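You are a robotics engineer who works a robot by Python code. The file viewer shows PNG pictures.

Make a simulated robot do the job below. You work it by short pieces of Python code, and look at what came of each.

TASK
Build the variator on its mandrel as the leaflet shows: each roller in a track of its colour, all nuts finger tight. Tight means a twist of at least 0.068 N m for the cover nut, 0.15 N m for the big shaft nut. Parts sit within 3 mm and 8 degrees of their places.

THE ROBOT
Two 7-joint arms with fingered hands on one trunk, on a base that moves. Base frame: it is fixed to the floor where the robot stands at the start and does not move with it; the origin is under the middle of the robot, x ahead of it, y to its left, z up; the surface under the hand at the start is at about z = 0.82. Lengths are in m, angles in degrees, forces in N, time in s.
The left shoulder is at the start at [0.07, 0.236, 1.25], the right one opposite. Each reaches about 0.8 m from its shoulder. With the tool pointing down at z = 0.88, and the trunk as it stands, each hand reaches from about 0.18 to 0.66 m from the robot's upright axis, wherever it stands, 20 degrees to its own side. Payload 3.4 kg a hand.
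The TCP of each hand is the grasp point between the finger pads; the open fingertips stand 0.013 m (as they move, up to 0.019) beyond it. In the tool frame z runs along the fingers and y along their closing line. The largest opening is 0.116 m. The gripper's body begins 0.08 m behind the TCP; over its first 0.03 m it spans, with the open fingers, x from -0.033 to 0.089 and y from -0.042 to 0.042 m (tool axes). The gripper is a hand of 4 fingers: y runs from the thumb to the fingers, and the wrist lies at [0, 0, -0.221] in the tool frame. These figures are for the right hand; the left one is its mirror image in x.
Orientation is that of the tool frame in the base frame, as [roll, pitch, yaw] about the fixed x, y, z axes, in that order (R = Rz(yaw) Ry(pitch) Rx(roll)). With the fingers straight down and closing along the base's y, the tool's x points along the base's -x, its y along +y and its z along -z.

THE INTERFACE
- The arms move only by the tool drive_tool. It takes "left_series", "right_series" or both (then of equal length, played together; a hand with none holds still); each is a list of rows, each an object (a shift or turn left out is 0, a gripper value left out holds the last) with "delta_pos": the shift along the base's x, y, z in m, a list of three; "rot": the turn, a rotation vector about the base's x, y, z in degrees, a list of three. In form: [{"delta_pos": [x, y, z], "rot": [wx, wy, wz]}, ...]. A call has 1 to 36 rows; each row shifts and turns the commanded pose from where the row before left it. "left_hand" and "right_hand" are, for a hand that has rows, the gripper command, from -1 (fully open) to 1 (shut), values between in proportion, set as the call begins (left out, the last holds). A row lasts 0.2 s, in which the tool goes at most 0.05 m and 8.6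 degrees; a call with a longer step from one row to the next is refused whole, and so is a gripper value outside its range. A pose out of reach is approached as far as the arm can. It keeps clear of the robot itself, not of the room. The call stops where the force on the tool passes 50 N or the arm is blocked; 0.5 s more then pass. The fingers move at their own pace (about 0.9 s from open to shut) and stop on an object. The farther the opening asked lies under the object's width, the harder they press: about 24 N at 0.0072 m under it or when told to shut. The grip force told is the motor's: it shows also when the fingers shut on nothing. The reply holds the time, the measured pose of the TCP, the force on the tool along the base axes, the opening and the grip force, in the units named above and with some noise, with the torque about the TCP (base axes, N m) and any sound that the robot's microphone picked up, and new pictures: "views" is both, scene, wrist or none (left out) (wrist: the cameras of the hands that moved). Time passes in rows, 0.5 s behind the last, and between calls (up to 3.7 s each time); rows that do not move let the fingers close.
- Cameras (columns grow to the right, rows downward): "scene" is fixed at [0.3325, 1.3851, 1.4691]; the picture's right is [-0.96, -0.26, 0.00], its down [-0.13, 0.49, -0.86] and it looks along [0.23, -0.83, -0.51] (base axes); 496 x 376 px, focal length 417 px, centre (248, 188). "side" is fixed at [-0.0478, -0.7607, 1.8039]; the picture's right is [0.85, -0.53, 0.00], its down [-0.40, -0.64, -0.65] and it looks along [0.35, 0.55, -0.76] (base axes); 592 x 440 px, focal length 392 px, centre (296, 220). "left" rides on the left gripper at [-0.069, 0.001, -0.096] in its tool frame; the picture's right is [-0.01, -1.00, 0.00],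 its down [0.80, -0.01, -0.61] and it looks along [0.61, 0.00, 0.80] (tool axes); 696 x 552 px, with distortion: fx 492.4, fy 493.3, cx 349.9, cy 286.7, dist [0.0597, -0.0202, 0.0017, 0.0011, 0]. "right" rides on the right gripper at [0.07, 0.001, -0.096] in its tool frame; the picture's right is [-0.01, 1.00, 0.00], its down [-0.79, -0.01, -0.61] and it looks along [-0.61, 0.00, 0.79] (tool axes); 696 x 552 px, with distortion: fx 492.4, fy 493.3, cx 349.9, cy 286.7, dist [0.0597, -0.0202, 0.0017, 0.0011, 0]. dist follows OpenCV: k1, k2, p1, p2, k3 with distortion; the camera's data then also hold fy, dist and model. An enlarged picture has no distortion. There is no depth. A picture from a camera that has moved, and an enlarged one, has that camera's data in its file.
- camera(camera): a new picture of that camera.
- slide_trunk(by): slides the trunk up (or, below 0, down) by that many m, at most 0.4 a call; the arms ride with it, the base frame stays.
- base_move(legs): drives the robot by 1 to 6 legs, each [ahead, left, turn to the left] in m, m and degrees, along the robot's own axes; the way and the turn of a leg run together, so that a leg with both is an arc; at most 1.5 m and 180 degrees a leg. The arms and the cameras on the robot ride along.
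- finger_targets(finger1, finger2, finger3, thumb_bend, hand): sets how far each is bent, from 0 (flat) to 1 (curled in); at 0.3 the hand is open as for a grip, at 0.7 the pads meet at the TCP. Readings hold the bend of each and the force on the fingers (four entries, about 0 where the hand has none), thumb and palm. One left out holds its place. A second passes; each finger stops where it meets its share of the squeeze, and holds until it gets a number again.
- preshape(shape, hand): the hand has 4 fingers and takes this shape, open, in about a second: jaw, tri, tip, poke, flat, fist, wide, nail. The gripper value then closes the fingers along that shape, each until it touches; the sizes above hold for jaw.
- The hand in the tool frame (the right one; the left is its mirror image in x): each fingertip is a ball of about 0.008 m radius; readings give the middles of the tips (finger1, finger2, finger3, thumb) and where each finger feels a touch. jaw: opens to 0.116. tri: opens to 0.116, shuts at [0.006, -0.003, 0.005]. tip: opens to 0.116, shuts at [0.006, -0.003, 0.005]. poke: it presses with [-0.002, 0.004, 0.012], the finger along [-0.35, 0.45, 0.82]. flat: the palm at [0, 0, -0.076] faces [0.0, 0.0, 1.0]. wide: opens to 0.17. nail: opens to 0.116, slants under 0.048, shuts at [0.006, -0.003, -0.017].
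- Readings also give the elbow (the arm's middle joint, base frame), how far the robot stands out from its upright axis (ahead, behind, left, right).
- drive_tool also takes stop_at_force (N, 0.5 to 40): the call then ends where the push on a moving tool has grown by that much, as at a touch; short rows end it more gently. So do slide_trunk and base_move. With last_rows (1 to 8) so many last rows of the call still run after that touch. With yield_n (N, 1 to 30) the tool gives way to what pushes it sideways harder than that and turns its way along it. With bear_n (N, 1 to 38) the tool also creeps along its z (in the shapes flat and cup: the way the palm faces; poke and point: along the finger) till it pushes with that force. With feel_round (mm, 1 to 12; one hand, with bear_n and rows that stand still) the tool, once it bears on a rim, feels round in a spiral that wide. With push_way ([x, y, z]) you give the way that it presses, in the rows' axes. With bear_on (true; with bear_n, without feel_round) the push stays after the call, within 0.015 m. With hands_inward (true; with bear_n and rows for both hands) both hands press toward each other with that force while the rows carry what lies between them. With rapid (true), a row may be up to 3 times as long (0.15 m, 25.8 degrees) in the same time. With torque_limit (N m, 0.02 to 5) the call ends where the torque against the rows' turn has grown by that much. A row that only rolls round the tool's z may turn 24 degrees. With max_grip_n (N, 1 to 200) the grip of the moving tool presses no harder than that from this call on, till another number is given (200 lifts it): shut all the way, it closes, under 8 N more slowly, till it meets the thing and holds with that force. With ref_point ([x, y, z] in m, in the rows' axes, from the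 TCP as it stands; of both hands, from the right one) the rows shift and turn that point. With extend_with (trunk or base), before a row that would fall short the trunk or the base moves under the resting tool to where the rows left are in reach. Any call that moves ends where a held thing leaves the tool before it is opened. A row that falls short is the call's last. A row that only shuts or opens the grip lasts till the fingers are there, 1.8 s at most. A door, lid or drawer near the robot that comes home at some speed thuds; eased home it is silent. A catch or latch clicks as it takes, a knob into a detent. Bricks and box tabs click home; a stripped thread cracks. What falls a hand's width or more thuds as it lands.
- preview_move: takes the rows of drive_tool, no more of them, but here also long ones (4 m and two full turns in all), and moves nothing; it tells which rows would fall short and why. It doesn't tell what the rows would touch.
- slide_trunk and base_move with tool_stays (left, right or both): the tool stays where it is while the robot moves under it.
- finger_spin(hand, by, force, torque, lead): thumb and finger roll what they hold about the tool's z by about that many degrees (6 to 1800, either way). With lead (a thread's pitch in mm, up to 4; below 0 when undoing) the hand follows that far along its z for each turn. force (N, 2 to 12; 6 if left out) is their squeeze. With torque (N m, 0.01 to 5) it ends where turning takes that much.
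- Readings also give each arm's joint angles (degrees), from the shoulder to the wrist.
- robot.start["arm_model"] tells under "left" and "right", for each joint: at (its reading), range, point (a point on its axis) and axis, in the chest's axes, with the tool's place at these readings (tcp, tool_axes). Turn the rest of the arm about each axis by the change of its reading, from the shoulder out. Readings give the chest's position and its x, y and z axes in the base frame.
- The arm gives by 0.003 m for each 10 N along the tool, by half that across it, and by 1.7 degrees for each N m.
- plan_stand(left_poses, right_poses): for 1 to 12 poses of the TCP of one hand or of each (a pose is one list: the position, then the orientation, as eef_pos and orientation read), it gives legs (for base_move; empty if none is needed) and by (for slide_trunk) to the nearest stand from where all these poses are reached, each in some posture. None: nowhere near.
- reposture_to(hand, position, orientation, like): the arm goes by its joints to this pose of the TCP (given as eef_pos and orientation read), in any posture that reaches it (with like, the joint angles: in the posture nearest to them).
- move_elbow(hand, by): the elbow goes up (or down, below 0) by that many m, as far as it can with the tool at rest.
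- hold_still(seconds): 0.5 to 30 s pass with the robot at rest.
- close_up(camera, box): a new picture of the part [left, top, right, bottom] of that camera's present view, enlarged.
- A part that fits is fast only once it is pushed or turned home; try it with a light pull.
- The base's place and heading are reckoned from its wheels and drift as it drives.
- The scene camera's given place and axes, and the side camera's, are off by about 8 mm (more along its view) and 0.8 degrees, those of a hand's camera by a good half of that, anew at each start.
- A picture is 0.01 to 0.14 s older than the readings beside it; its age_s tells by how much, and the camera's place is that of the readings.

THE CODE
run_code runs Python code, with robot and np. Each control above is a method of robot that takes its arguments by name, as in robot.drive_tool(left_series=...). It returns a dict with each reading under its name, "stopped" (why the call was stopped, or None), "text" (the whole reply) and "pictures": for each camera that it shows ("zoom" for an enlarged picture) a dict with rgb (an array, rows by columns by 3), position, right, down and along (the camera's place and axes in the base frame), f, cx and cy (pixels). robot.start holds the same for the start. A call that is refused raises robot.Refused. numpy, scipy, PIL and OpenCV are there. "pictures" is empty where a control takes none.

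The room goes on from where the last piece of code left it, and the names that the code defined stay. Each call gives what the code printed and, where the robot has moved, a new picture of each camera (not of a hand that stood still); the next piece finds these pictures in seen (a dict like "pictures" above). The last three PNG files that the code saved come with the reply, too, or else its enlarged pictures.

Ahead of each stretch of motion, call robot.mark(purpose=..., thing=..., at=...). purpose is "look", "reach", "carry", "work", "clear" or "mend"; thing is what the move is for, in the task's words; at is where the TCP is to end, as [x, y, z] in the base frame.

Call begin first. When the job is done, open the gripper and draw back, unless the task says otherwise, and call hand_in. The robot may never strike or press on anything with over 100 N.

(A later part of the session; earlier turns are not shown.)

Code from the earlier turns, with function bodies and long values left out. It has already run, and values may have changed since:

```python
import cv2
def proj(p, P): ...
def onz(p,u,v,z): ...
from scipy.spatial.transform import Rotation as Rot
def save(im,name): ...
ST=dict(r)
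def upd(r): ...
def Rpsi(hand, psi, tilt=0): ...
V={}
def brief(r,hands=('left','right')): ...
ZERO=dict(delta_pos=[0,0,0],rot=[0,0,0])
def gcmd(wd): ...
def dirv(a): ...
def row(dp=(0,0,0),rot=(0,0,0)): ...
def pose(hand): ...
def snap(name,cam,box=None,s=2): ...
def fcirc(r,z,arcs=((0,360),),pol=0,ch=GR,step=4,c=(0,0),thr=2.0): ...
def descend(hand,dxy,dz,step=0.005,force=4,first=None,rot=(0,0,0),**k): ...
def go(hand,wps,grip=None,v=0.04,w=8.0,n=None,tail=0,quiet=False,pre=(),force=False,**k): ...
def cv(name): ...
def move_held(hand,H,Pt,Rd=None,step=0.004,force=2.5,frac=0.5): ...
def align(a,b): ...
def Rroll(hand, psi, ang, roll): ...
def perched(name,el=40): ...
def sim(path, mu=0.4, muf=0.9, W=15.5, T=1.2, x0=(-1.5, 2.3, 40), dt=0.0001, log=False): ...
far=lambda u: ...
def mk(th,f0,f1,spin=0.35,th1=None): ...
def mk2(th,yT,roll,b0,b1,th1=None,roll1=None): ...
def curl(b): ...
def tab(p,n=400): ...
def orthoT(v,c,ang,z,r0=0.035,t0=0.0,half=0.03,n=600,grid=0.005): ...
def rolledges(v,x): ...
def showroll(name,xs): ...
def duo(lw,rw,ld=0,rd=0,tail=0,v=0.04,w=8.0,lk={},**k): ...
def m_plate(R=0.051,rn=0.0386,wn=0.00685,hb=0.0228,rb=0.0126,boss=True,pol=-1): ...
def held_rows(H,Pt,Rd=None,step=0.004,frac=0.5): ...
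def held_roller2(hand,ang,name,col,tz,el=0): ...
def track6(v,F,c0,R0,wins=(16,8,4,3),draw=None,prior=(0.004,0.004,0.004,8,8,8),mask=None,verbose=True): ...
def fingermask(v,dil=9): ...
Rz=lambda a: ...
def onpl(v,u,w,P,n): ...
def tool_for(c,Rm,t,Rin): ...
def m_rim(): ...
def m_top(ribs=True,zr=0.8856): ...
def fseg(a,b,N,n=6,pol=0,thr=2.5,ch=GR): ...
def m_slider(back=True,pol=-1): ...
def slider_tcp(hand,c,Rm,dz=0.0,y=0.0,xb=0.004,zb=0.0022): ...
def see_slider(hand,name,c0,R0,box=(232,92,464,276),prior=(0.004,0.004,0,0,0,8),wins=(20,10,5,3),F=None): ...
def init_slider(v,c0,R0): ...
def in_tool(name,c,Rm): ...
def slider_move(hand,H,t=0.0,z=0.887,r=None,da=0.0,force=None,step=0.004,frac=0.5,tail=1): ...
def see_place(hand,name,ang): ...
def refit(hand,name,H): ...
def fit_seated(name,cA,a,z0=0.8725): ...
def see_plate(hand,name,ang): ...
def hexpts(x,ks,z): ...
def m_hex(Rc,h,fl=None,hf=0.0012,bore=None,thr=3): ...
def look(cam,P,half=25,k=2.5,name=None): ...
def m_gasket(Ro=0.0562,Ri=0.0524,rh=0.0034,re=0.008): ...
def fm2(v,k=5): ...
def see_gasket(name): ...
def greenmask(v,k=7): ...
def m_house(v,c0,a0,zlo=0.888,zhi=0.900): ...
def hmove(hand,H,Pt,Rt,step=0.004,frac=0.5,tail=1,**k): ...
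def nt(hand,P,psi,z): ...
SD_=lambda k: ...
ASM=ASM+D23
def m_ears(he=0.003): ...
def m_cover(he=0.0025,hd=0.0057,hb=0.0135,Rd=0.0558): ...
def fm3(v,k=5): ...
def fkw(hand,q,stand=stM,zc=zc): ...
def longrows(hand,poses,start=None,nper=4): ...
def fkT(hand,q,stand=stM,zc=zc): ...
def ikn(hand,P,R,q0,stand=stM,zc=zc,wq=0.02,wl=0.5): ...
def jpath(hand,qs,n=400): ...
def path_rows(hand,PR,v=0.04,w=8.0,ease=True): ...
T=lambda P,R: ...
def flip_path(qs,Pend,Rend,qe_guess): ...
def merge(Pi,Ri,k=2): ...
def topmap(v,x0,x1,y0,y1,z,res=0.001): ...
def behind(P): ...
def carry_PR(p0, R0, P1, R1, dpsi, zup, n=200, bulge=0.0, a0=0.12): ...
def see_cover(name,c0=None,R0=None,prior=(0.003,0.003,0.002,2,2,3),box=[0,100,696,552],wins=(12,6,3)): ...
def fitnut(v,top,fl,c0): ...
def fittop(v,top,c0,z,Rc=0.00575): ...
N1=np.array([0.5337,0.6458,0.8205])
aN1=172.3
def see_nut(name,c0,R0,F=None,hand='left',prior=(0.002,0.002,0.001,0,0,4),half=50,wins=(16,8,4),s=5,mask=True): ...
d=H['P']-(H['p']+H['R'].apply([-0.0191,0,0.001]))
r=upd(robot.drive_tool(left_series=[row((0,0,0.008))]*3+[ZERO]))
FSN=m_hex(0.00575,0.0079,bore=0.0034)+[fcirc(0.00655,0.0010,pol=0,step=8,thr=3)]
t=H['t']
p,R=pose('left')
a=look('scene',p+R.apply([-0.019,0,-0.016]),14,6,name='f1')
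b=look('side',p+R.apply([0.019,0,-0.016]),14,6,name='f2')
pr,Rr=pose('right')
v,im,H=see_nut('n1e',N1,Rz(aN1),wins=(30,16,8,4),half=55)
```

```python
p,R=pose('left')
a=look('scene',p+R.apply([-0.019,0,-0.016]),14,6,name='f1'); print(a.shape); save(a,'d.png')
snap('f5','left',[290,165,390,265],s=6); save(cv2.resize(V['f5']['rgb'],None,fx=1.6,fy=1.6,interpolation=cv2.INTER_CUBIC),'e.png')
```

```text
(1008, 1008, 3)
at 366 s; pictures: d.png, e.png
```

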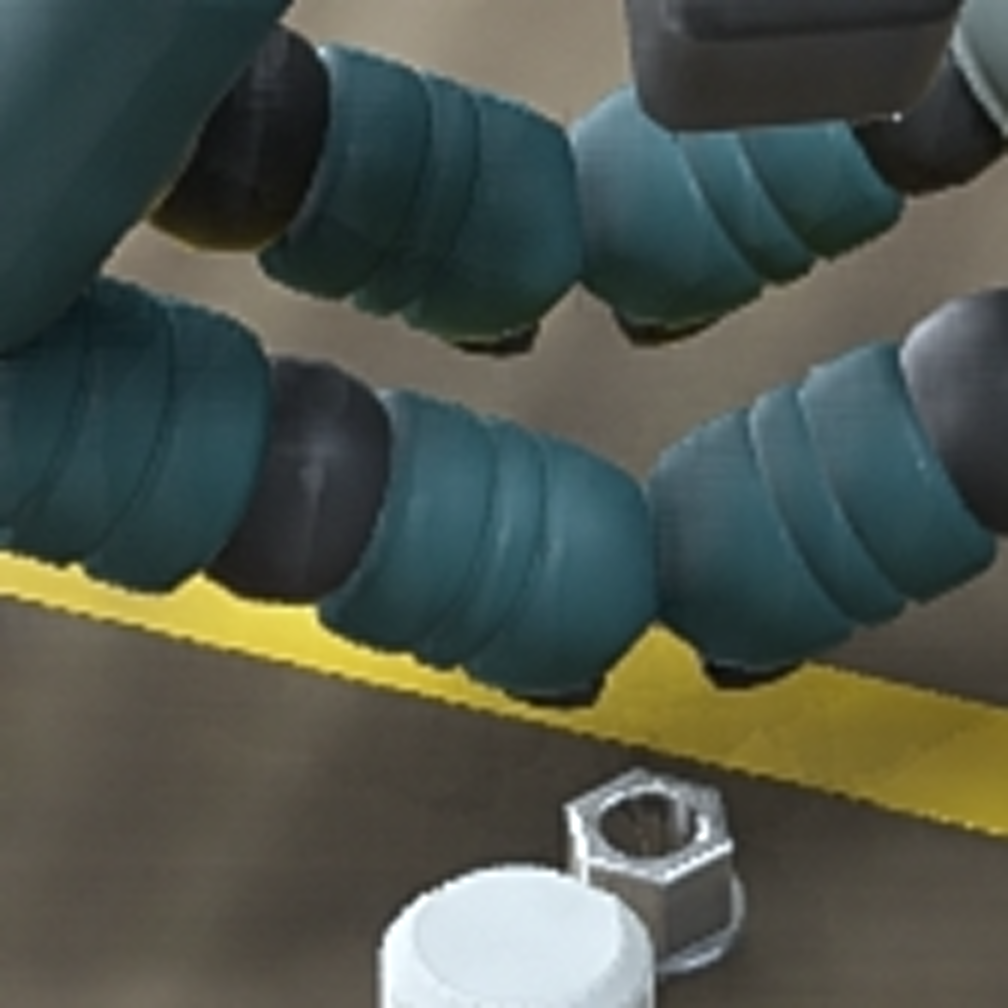

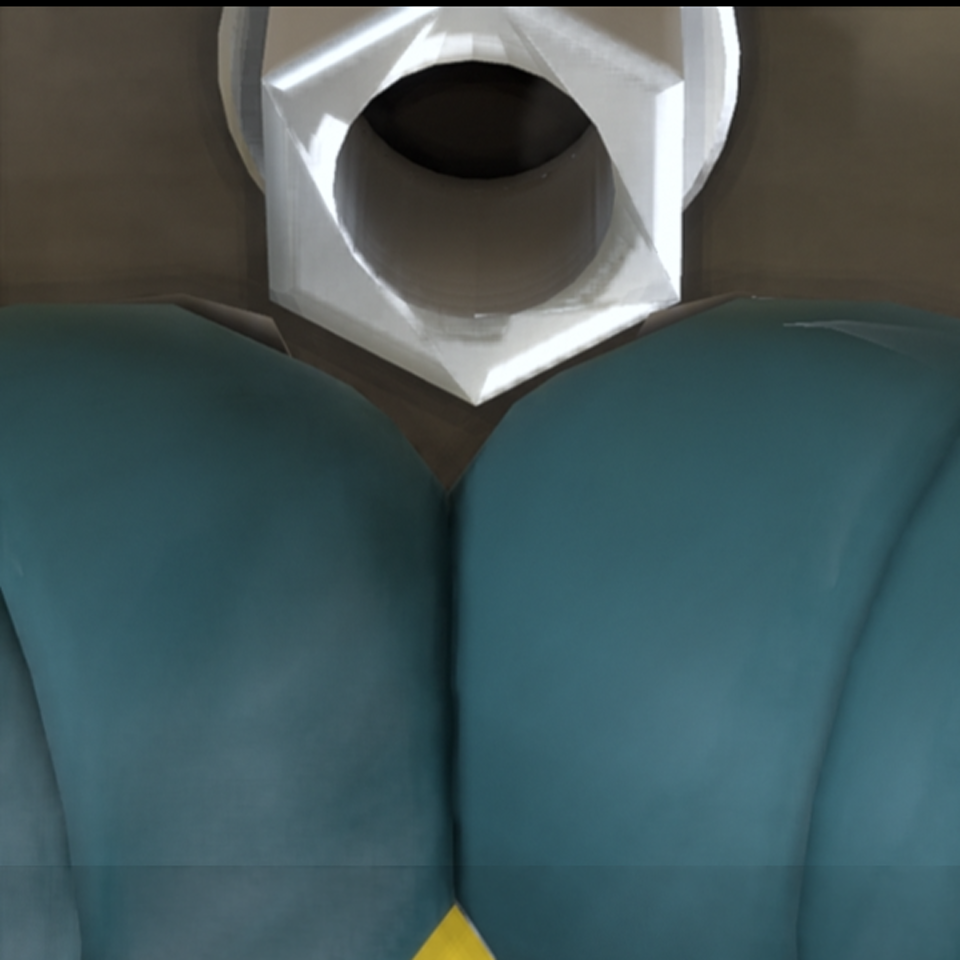

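```python
d=H['P']-(H['p']+H['R'].apply([-0.0191,0,0.0118])); print(d.round(4))
z0=ST['left_eef_pos'][2]; dz=0.8158-z0
robot.mark(purpose='mend',thing='small flange nut 1',at=[0.541,0.628,0.816])
r=upd(robot.drive_tool(left_series=[row((d[0],d[1],dz*0.2)),row((0,0,dz*0.35)),row((0,0,dz*0.3)),row((0,0,dz*0.15)),ZERO],left_hand=gcmd(0.014))); brief(r,('left',))
v,im,H=see_nut('n1f',N1,Rz(aN1),wins=(30,16,8,4),half=55); save(cv2.resize(im,None,fx=1.6,fy=1.6),'a.png'); print(r['left_fingertips'])
```

```text
[-0.      0.0001 -0.    ]
left [0.5409, 0.6291, 0.8156] [-179.8, -0.1, -67.9] psi -67.9 F [0.2, 0.0, 0.5] M [0.02, 0.0, 0.0] w 0.0132 gf 0.1 q [102.8, 117.6, -123.8, 115.8, -105.6, 72.4, 46.5]
  > left joints allow a turn about the tool's z of: [220.0, -130.0]
track6 [0.534  0.6467 0.8205] ang 172.6 lean(x,y) 0.0 0.0 inl 74/86 med 0.38
in tool [-18.6   0.5  -4.4]
[[-0.0199, 0.0151, -0.0174], [0.0196, 0.016, -0.0173], [0.0196, -0.0149, -0.0167], [-0.0197, -0.0151, -0.0168]]
at 368 s; pictures: scene, left, side, a.png
```

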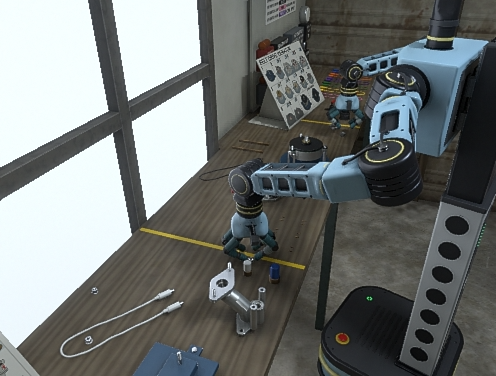

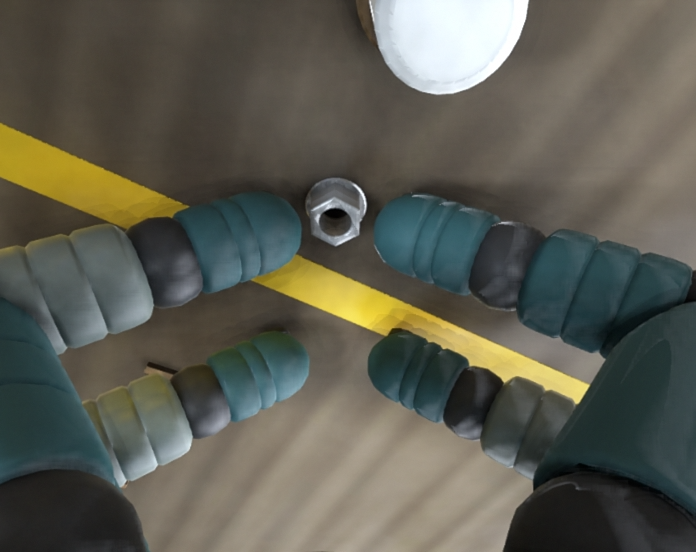

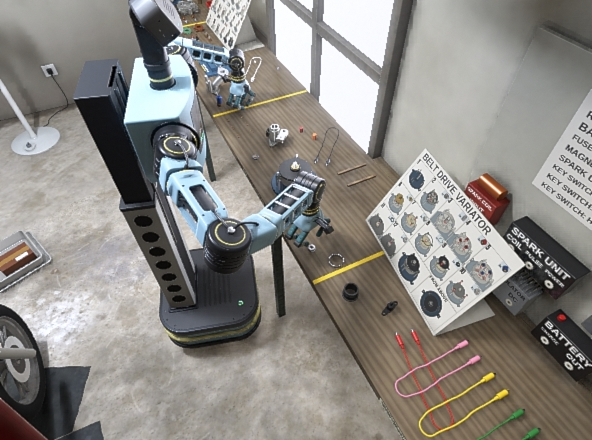

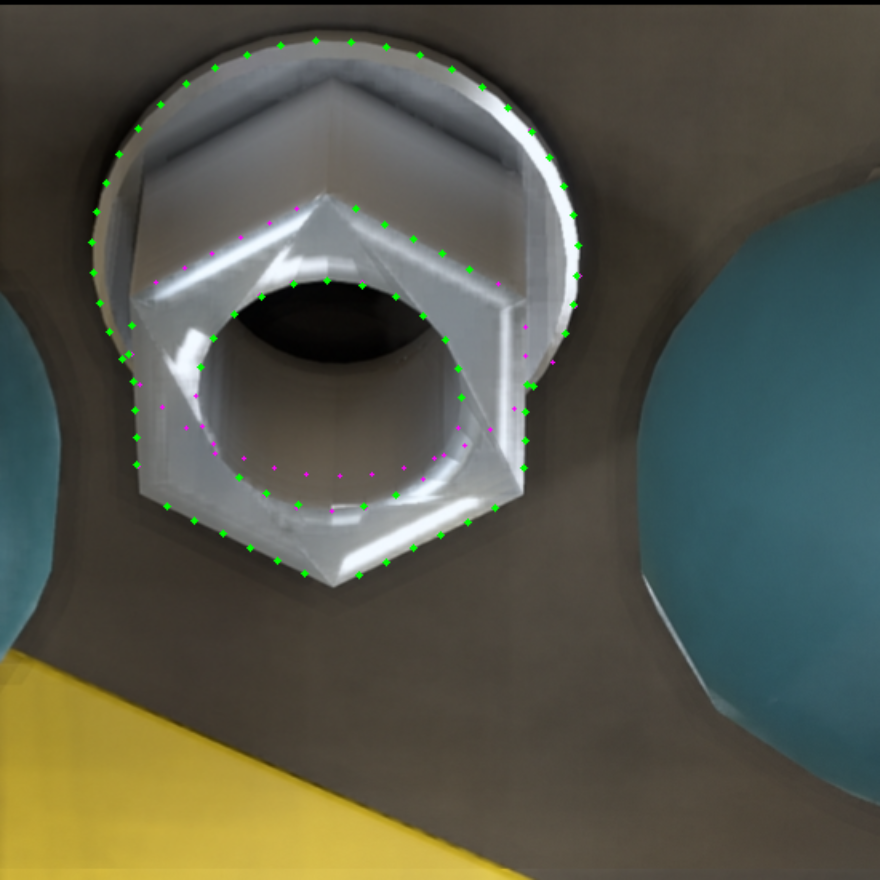

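```python
r=upd(robot.drive_tool(left_series=[ZERO]*4,left_hand=1,max_grip_n=5)); brief(r,('left',)); print(r['left_mean force'],r['left_finger forces'],r['left_fingertips'])
v,im,H=see_nut('n1g',N1,Rz(aN1),wins=(30,16,8,4),half=55,prior=(0.002,0.002,0.001,4,4,3)); save(cv2.resize(im,None,fx=1.6,fy=1.6),'a.png')
p,R=pose('left'); save(look('scene',p+R.apply([-0.019,0,-0.016]),14,6,name='f1'),'b.png')
```

```text
left [0.5416, 0.6291, 0.8175] [-179.8, 0.0, -67.9] psi -67.9 F [1.1, 0.6, 2.5] M [0.05, 0.03, -0.01] w 0.0003 gf 4.7 q [102.8, 117.6, -123.7, 115.9, -105.6, 72.6, 46.6]
  > left_touch: [[-0.0182, 0.0056, -0.0097], -, -, [-0.0175, -0.004, -0.0098]]
  > left joints allow a turn about the tool's z of: [220.0, -130.0]
[-0.01, -0.11, 1.65] [5.0, 0.0, 0.1, 0.0, 5.7, 0.0] [[-0.0183, 0.0089, -0.0179], [0.0193, 0.0066, -0.0186], [0.0191, -0.0062, -0.0185], [-0.0188, -0.0083, -0.0187]]
track6 [0.5348 0.6463 0.8206] ang 171.3 lean(x,y) 0.5 -0.4 inl 26/28 med 0.26
in tool [-18.7   0.5  -3.1]
at 369 s; pictures: scene, left, side, a.png, b.png
```

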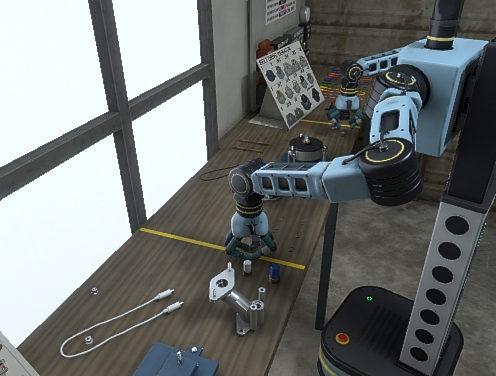

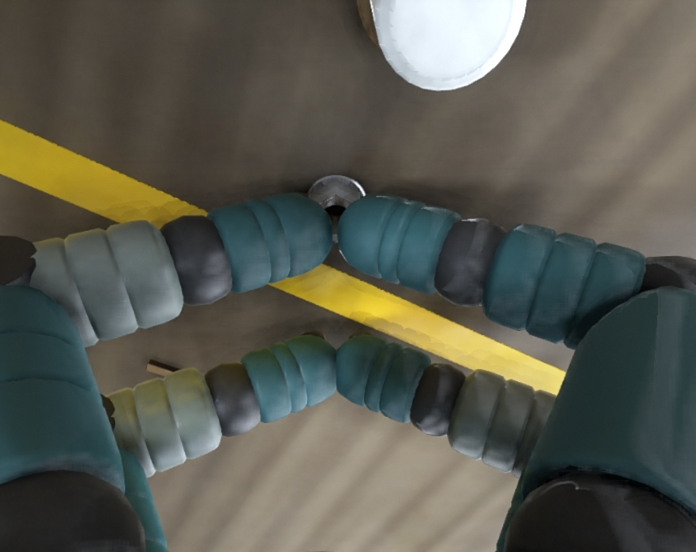

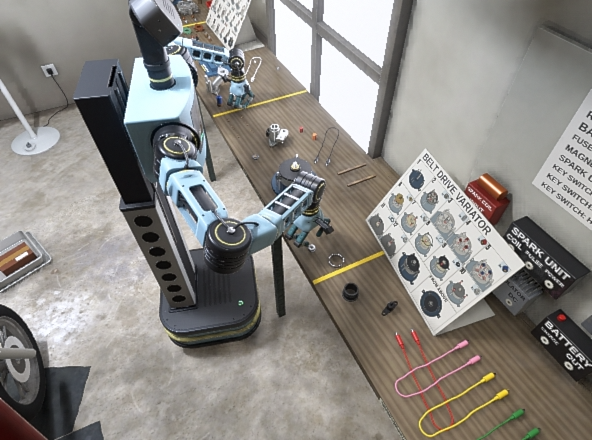

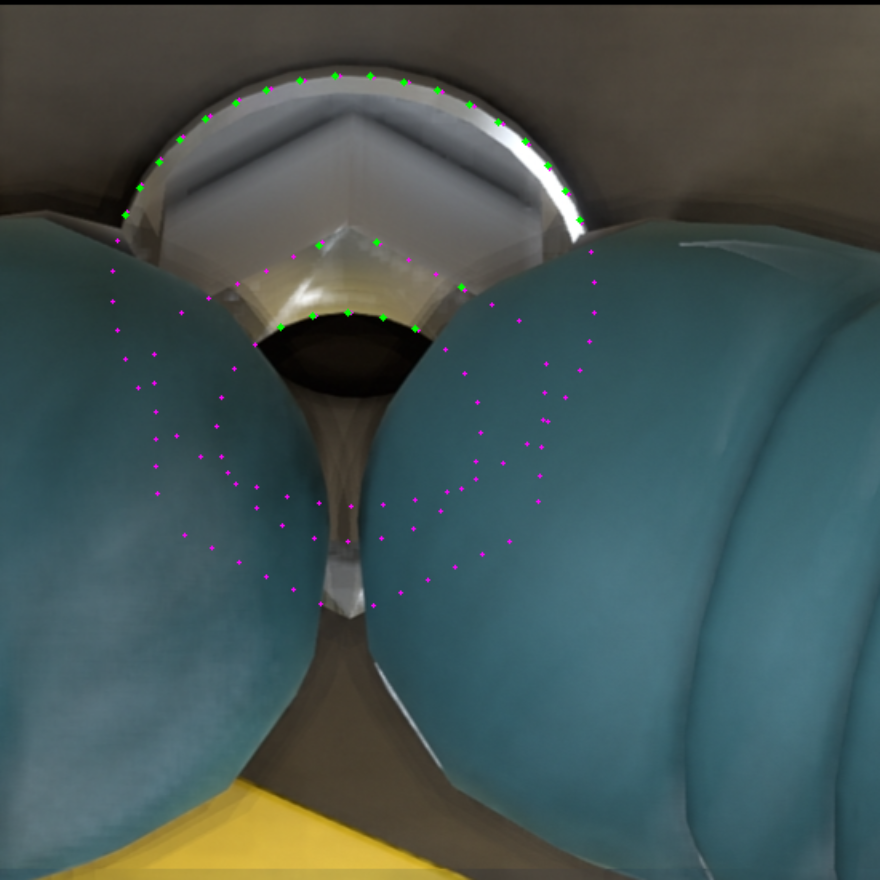

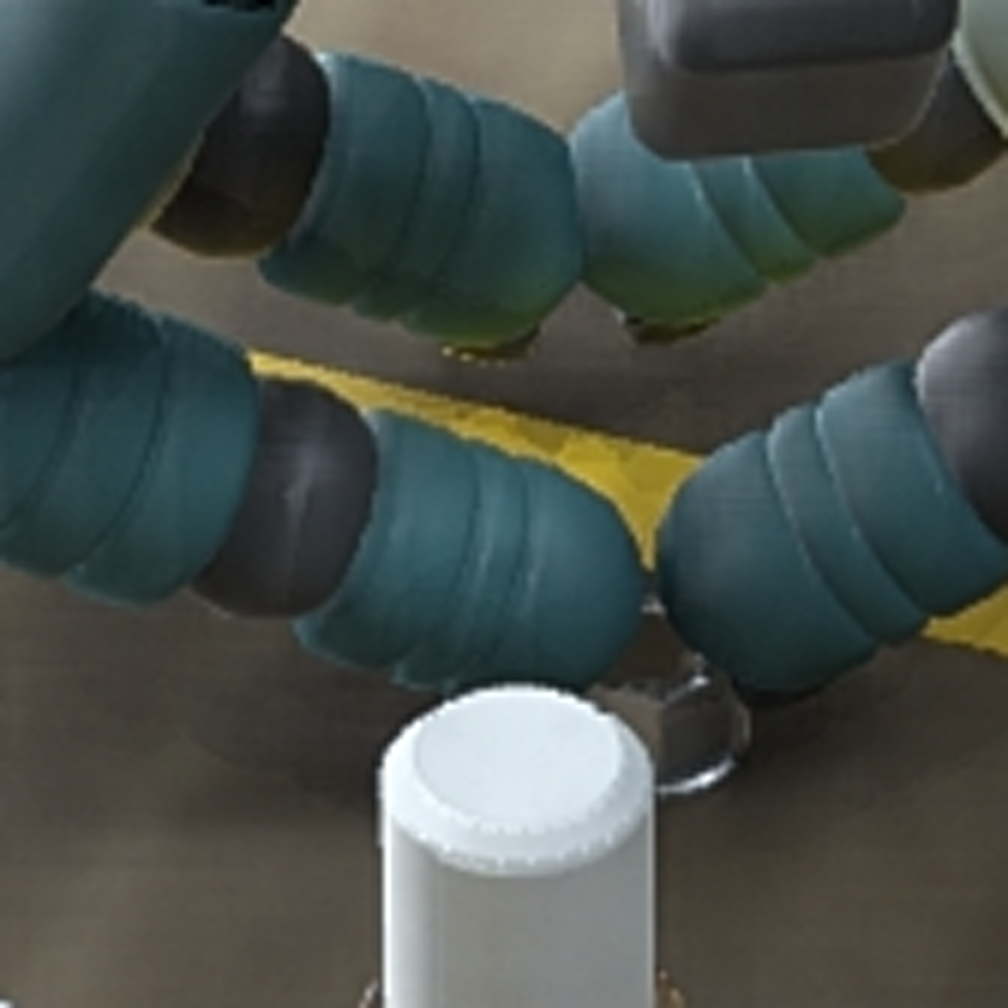

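```python
robot.mark(purpose='carry',thing='small flange nut 1',at=[0.541,0.629,0.832])
r=upd(robot.drive_tool(left_series=[row((0,0,0.002)),row((0,0,0.004)),row((0,0,0.008)),ZERO,ZERO])); brief(r,('left',)); print(r['left_finger forces'],r['left_fingertips'])
p,R=pose('left'); t=H['t']
v,im,H=see_nut('n1h',p+R.apply(t[0]),R*t[1],wins=(30,16,8,4),prior=(0.001,0.001,0.001,5,5,4),half=55); save(cv2.resize(im,None,fx=1.6,fy=1.6),'a.png')
save(look('scene',p+R.apply([-0.019,0,-0.012]),14,6,name='f1'),'b.png')
```

```text
left [0.541, 0.627, 0.8284] [-179.8, -0.1, -67.9] psi -67.9 F [0.1, 0.7, -0.3] M [0.0, 0.03, -0.02] w 0.0003 gf 5.0 q [102.4, 118.5, -121.0, 117.2, -104.7, 74.8, 46.4]
  > left_touch: [[-0.0176, 0.0064, -0.0091], -, -, [-0.018, -0.0039, -0.0093]]
  > left joints allow a turn about the tool's z of: [220.0, -130.0]
[4.0, 0.0, 0.0, 0.0, 3.9, 0.0] [[-0.0187, 0.0089, -0.0179], [0.0193, 0.0066, -0.0186], [0.0191, -0.0062, -0.0185], [-0.0197, -0.0075, -0.0176]]
track6 [0.5345 0.6454 0.8317] ang 172.1 lean(x,y) 0.0 -2.6 inl 27/29 med 0.26
in tool [-19.    0.5  -2.6]
at 371 s; pictures: scene, left, side, a.png, b.png
```

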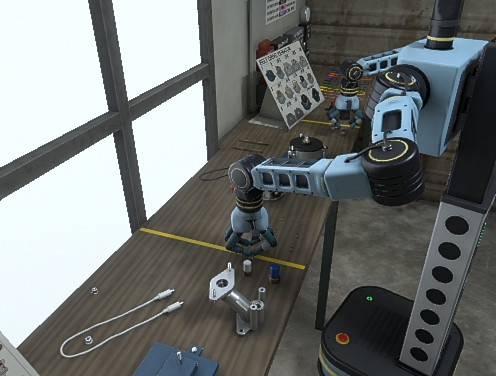

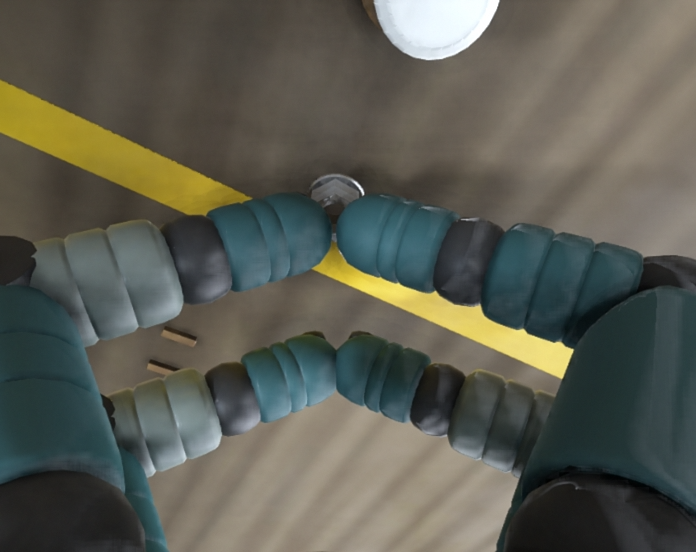

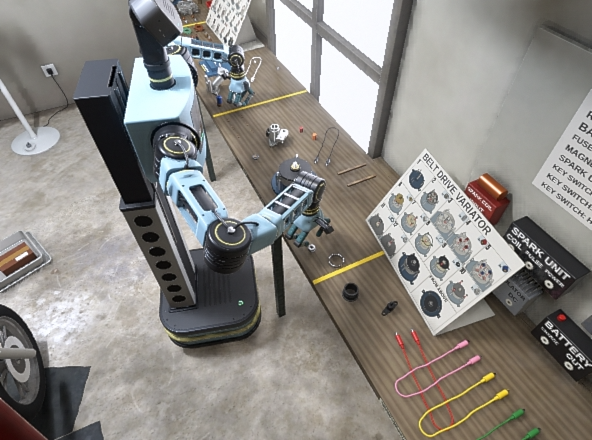

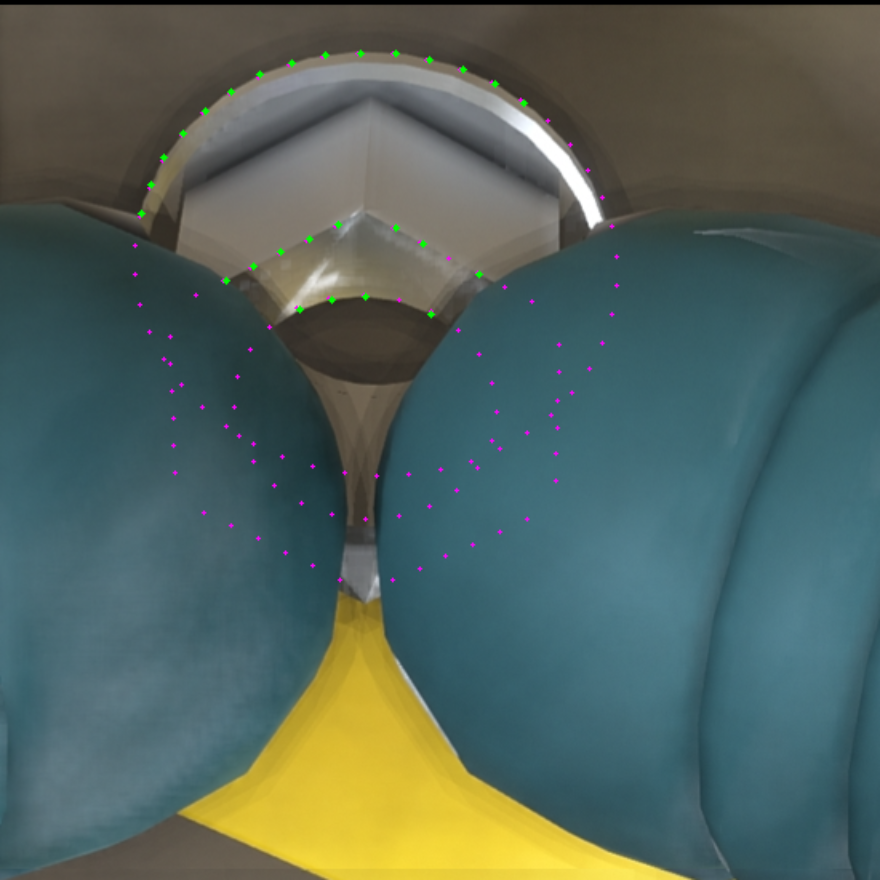

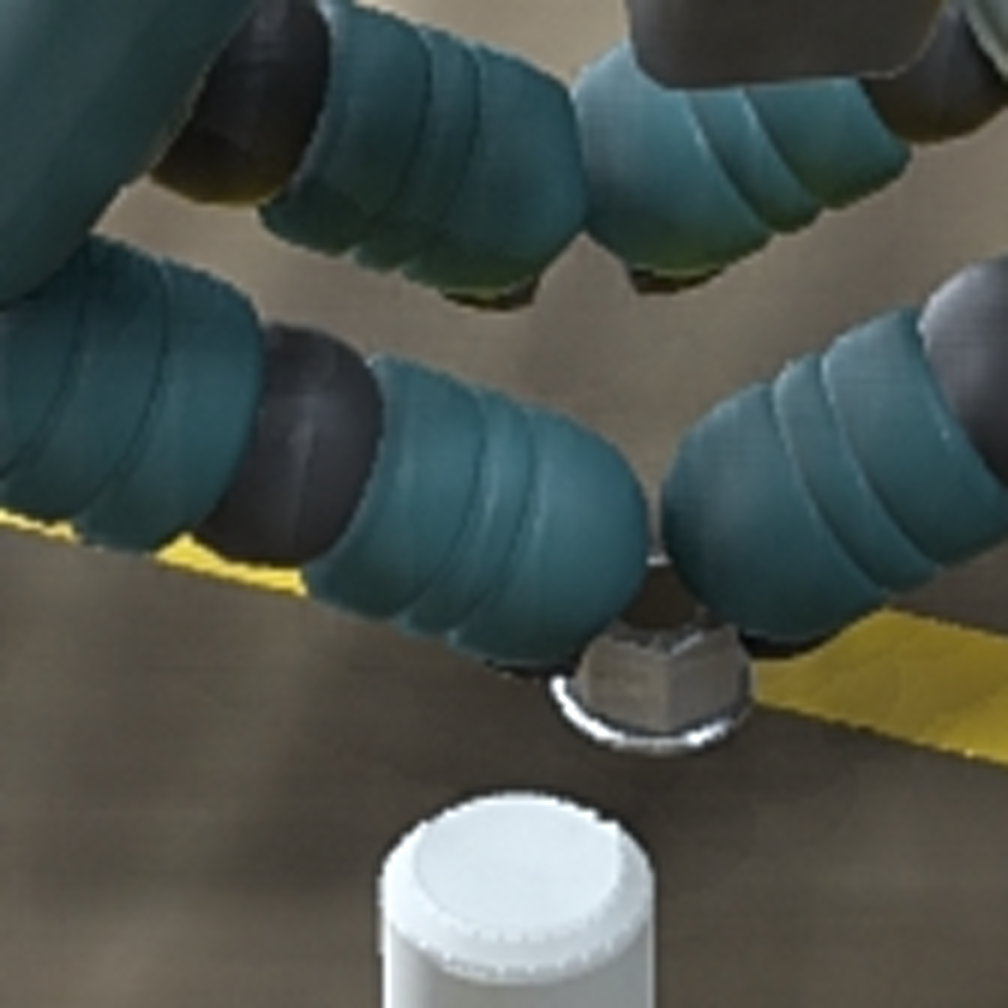

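```python
S={a:ASM+0.065*dirv(a)+[0,0,0.902] for a in (53.6,173.6,293.6)}
Rg=Rpsi('left',293.0); tN=H['t'][0]; Tg=S[293.6]+[0,0,0.020]-Rg.apply(tN); print(Tg)
robot.mark(purpose='carry',thing='small flange nut 1',at=[float(x) for x in Tg])
r=go('left',[([0.548,0.59,0.885],None),([0.562,0.45,0.925],None),([0.55,0.2,0.935],None),(Tg+[0.004,0.03,0.010],Rg),(Tg,Rg)],v=0.045,tail=1); print(r['left_finger forces'])
p,R=pose('left'); t=H['t']
v,im,H=see_nut('n1i',p+R.apply(t[0]),R*t[1],wins=(16,8,4),prior=(0.001,0.001,0.001,5,5,4),half=55)
snap('s1a','left',[250,60,420,230],s=4); save(np.hstack([cv2.resize(im,(680,680)),V['s1a']['rgb']]),'a.png')
```

```text
[0.5186 0.0227 0.9194]
left [0.5177, 0.0241, 0.9206] [180.0, -0.1, -66.8] psi -66.8 F [0.2, 0.2, -0.5] M [-0.02, -0.01, -0.03] w 0.0003 gf 4.5 q [96.7, 0.7, -104.2, 74.4, -79.7, 78.2, 117.0]
  > left_touch: [[-0.0185, 0.0053, -0.0089], -, -, [-0.0187, -0.0046, -0.0094]]
  > left joints allow a turn about the tool's z of: [290.0, -60.0]
[3.6, 0.0, 0.1, 0.1, 3.5, 0.0]
track6 [0.5106 0.0408 0.9234] ang 168.9 lean(x,y) -0.2 1.1 inl 27/31 med 0.36
in tool [-18.5   0.2  -3.1]
at 376 s; pictures: scene, left, side, a.png
```

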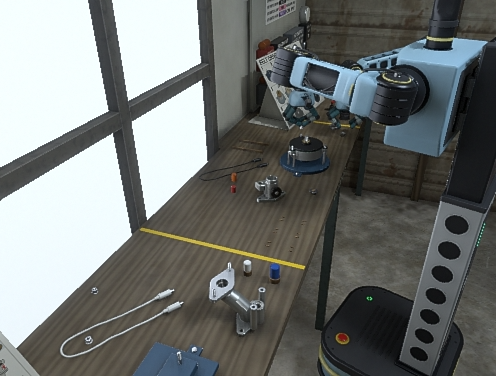

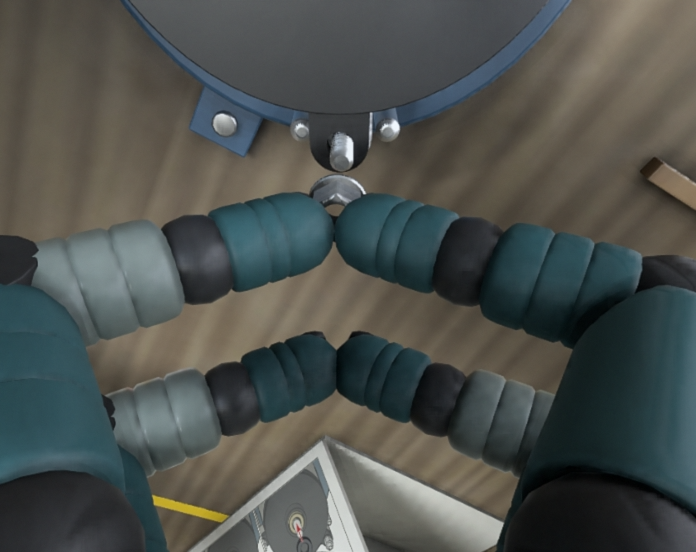

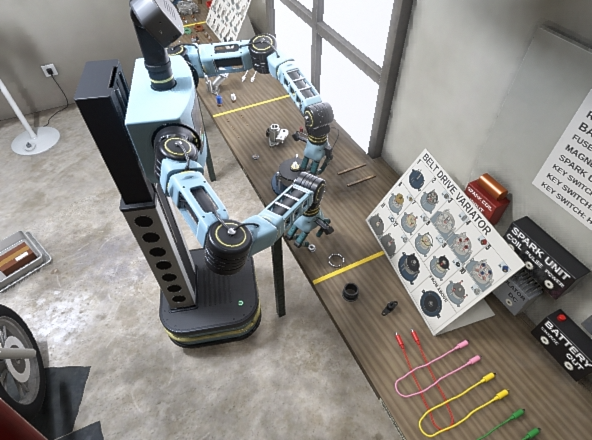

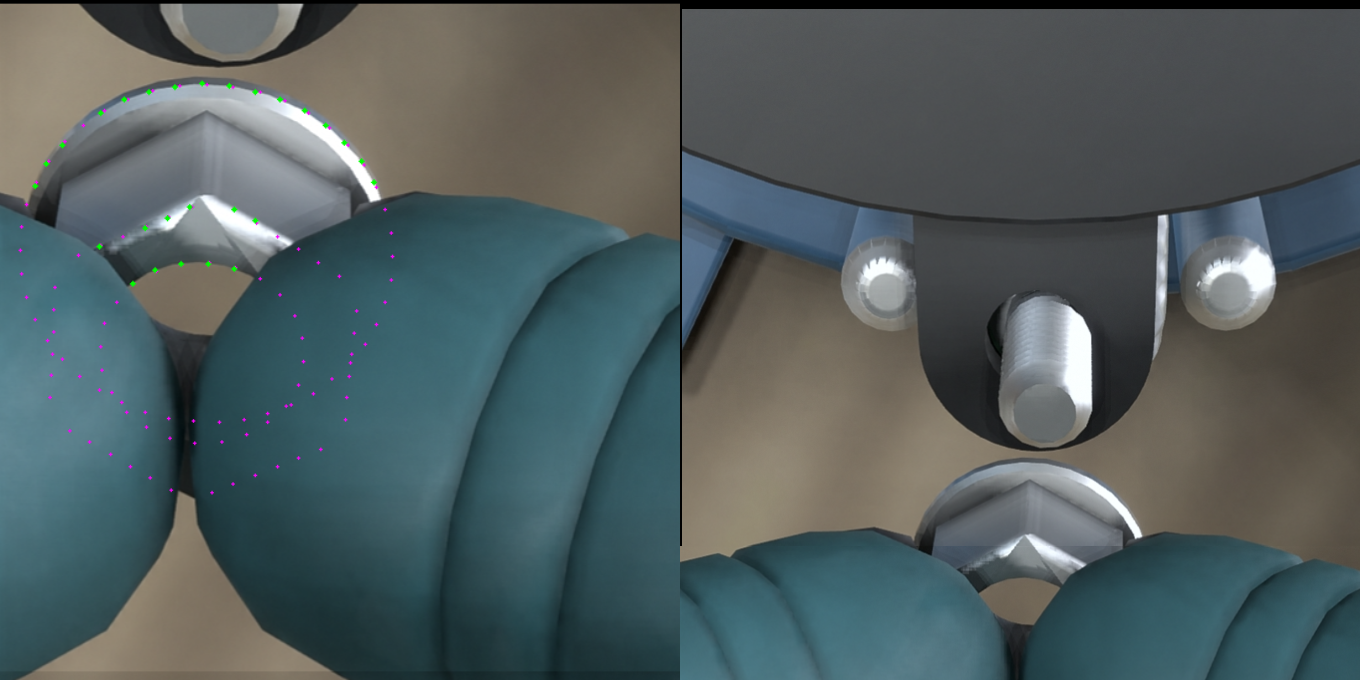

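```python
FST=[fcirc(0.00205,0.0,pol=0,step=15,thr=2)]
def see_stud(name,P,hand='left',half=25,F=None,uv=None):
    b=robot.camera(camera=hand)['pictures'][hand]; u=proj(b,np.array(P,float)[None])[0]
    snap(name,hand,[int(u[0])-half,max(0,int(u[1])-half),int(u[0])+half,max(0,int(u[1])-half)+2*half],s=6); v=cv(name); im=v['rgb'].copy()
    if uv is not None: P=onz(v,uv[0],uv[1],P[2])
    c,_=track6(v,F or FST,P,Rot.identity(),wins=(8,4,3),prior=(0.003,0.003,0,0,0,0),draw=im); return v,im,c
w=cv('s1a'); c0=onz(w,1045-680,412,0.902); print(c0)
v,im,cs=see_stud('s1b',c0); save(cv2.resize(im,None,fx=2.5,fy=2.5,interpolation=cv2.INTER_CUBIC),'a.png')
print('nut',H['P'],'stud',cs, 'ear hole',onz(w,1038-680,338,0.8893))
save(np.hstack([look('scene',S[293.6]+[0,0,0.01],10,6,name='e1'),look('side',S[293.6]+[0,0,0.01],10,6,name='e2')]),'b.png')
for n in ('e1','e2'):
    a=proj(V[n],np.array([S[293.6],S[293.6]+[0.001,0,0],S[293.6]+[0,0.001,0],S[293.6]+[0,0,0.001]]))*6; print(n,(a[1:]-a[0]).round(1).tolist())
```

```text
[0.5111 0.0407 0.902 ]
track6 [0.5111 0.0406 0.902 ] ang 0.0 lean(x,y) 0.0 0.0 inl 11/18 med 0.90
nut [0.5106 0.0408 0.9234] stud [0.5111 0.0406 0.902 ] ear hole [0.5105 0.0403 0.8893]
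e1 [[-10.3, -1.1], [-1.6, 3.9], [0.7, -9.7]]
e2 [[8.9, -3.9], [-5.9, -6.2], [0.3, -7.9]]
at 376 s; pictures: a.png, b.png
```

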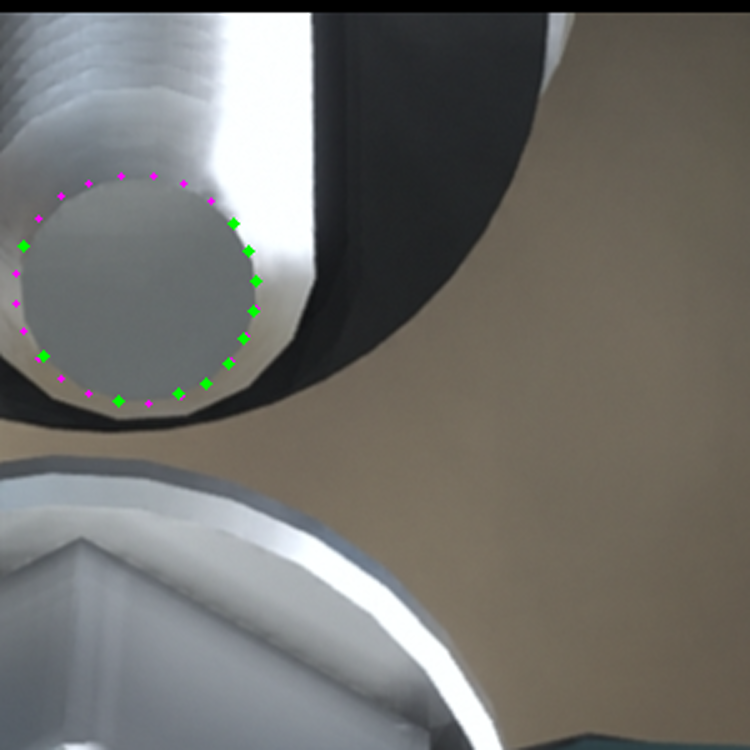

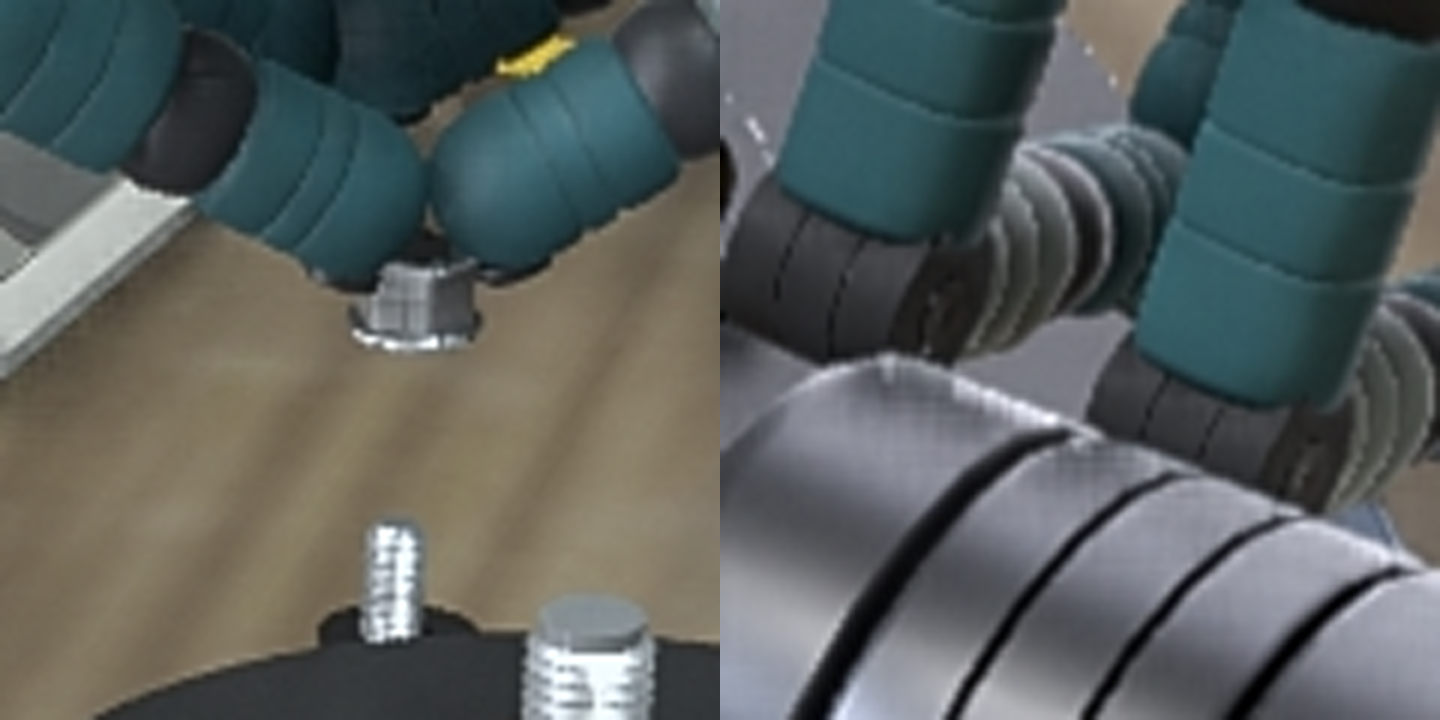

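```python
S[293.6]=cs.copy()
robot.mark(purpose='carry',thing='small flange nut 1',at=[0.518,0.024,0.897])
rows=[row((0.0006,-0.0002,-0.005)),row((0,0,-0.005)),row((0,0,-0.004)),row((0,0,-0.003)),row((0,0,-0.002))]+[row((0,0,-0.0012))]*8
r=upd(robot.drive_tool(left_series=rows,stop_at_force=2)); brief(r,('left',)); print(r['left_finger forces'],r['left_fingertips'])
p,R=pose('left'); t=H['t']
v,im,H=see_nut('n1j',p+R.apply(t[0]),R*t[1],wins=(30,16,8,4),prior=(0.001,0.001,0.001,5,5,4),half=55)
save(np.hstack([cv2.resize(im,(720,720)),look('scene',S[293.6],10,6,name='e1')]),'a.png')
```

```text
left [0.5177, 0.0217, 0.8915] [-179.9, -0.1, -66.9] psi -66.9 F [1.4, 0.4, 0.1] M [0.0, 0.03, -0.01] w 0.0003 gf 4.7 q [94.1, -0.1, -106.0, 73.3, -81.4, 75.7, 116.9]
  > left_touch: [[-0.0197, 0.0045, -0.0095], -, -, [-0.0192, -0.005, -0.0092]]
  > left joints allow a turn about the tool's z of: [280.0, -60.0]
[3.7, 0.0, 0.1, 0.0, 4.5, 0.1] [[-0.0187, 0.0089, -0.0179], [0.0188, 0.006, -0.0196], [0.0188, -0.0049, -0.0188], [-0.0188, -0.007, -0.0169]]
track6 [0.5102 0.0402 0.8946] ang 169.1 lean(x,y) 5.3 0.4 inl 26/34 med 0.69
in tool [-19.8   0.6  -2.8]
at 379 s; pictures: scene, left, side, a.png
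```

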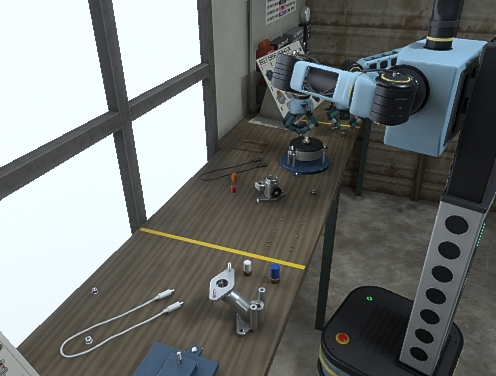

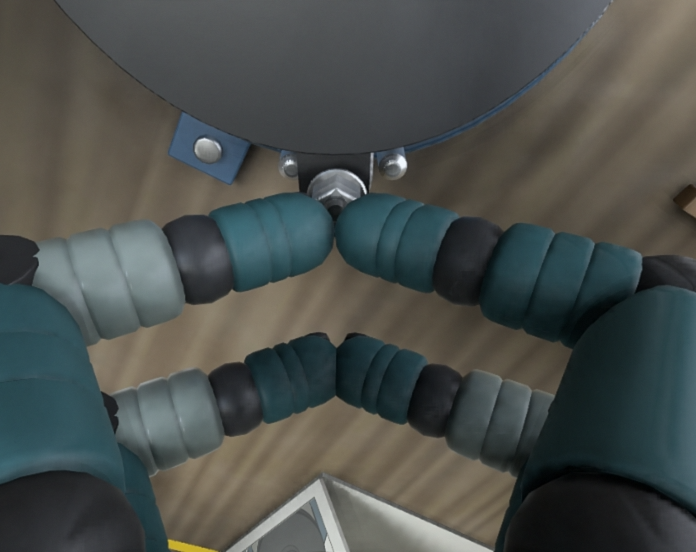

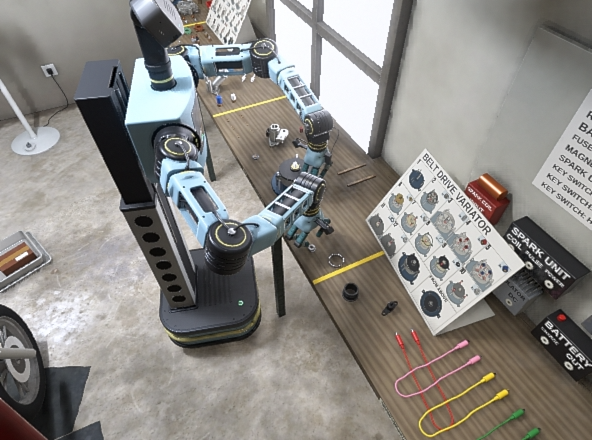

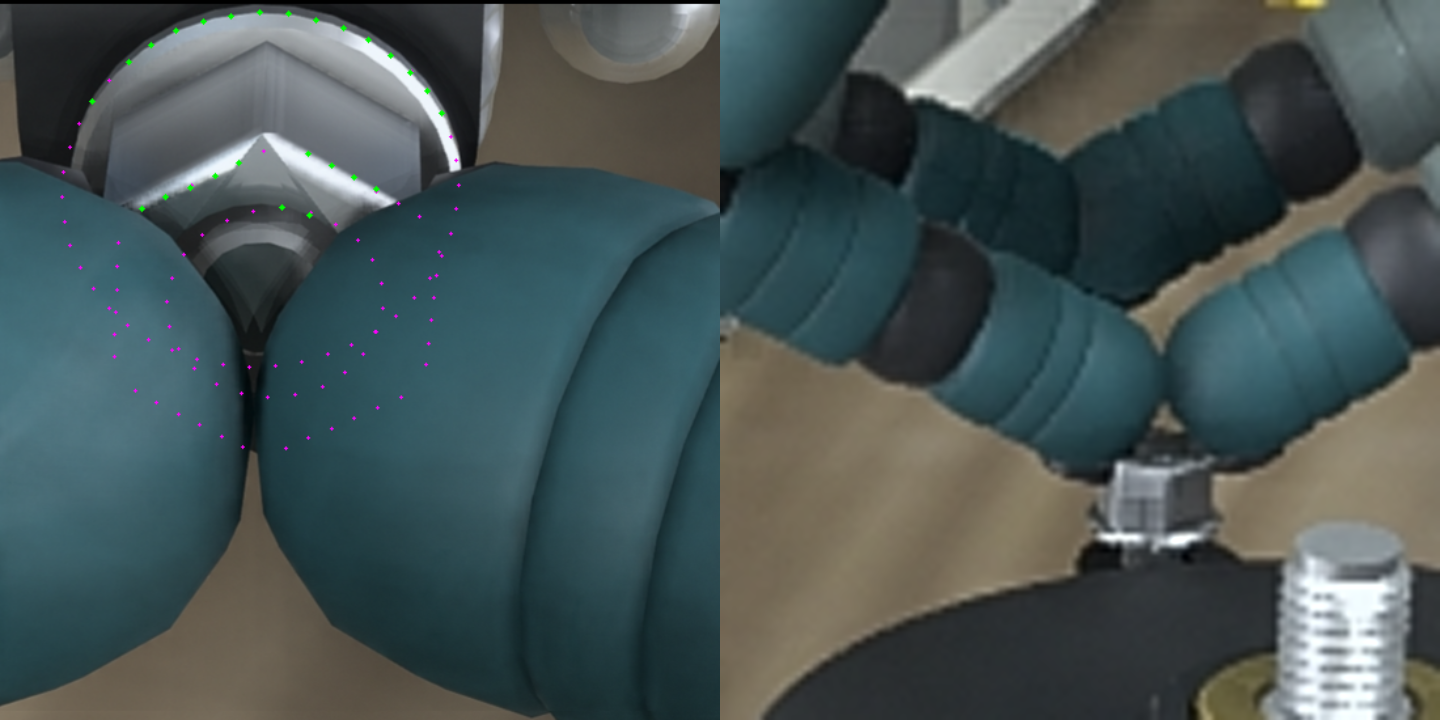

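```python
robot.mark(purpose='work',thing='small flange nut 1',at=[0.518,0.022,0.8915])
r=upd(robot.drive_tool(left_series=[ZERO]*2,left_hand=gcmd(0.016))); brief(r,('left',)); print(r['left_finger forces'],r['left_fingertips'])
v,im,H=see_nut('n1k',[S[293.6][0],S[293.6][1],0.892],Rz(171),wins=(40,20,8,4),prior=(0.001,0.001,0.003,2,2,8),half=55)
save(np.hstack([cv2.resize(im,(720,720)),look('scene',S[293.6],10,6,name='e1')]),'a.png')
```

```text
left [0.5175, 0.0217, 0.8913] [180.0, -0.1, -66.7] psi -66.7 F [-0.7, -0.1, -0.6] M [-0.03, 0.01, 0.0] w 0.0156 gf 0.1 q [94.1, -0.1, -106.0, 73.3, -81.4, 75.7, 116.9]
  > left joints allow a turn about the tool's z of: [280.0, -60.0]
[0.1, 0.0, 0.0, 0.0, 0.0, 0.1] [[-0.0189, 0.0159, -0.0171], [0.0186, 0.0161, -0.018], [0.0191, -0.0154, -0.0187], [-0.019, -0.0166, -0.0172]]
track6 [0.5105 0.04   0.8939] ang 172.6 lean(x,y) 0.2 -0.3 inl 74/86 med 0.39
in tool [-19.4   0.2  -2.3]
at 380 s; pictures: scene, left, side, a.png
```

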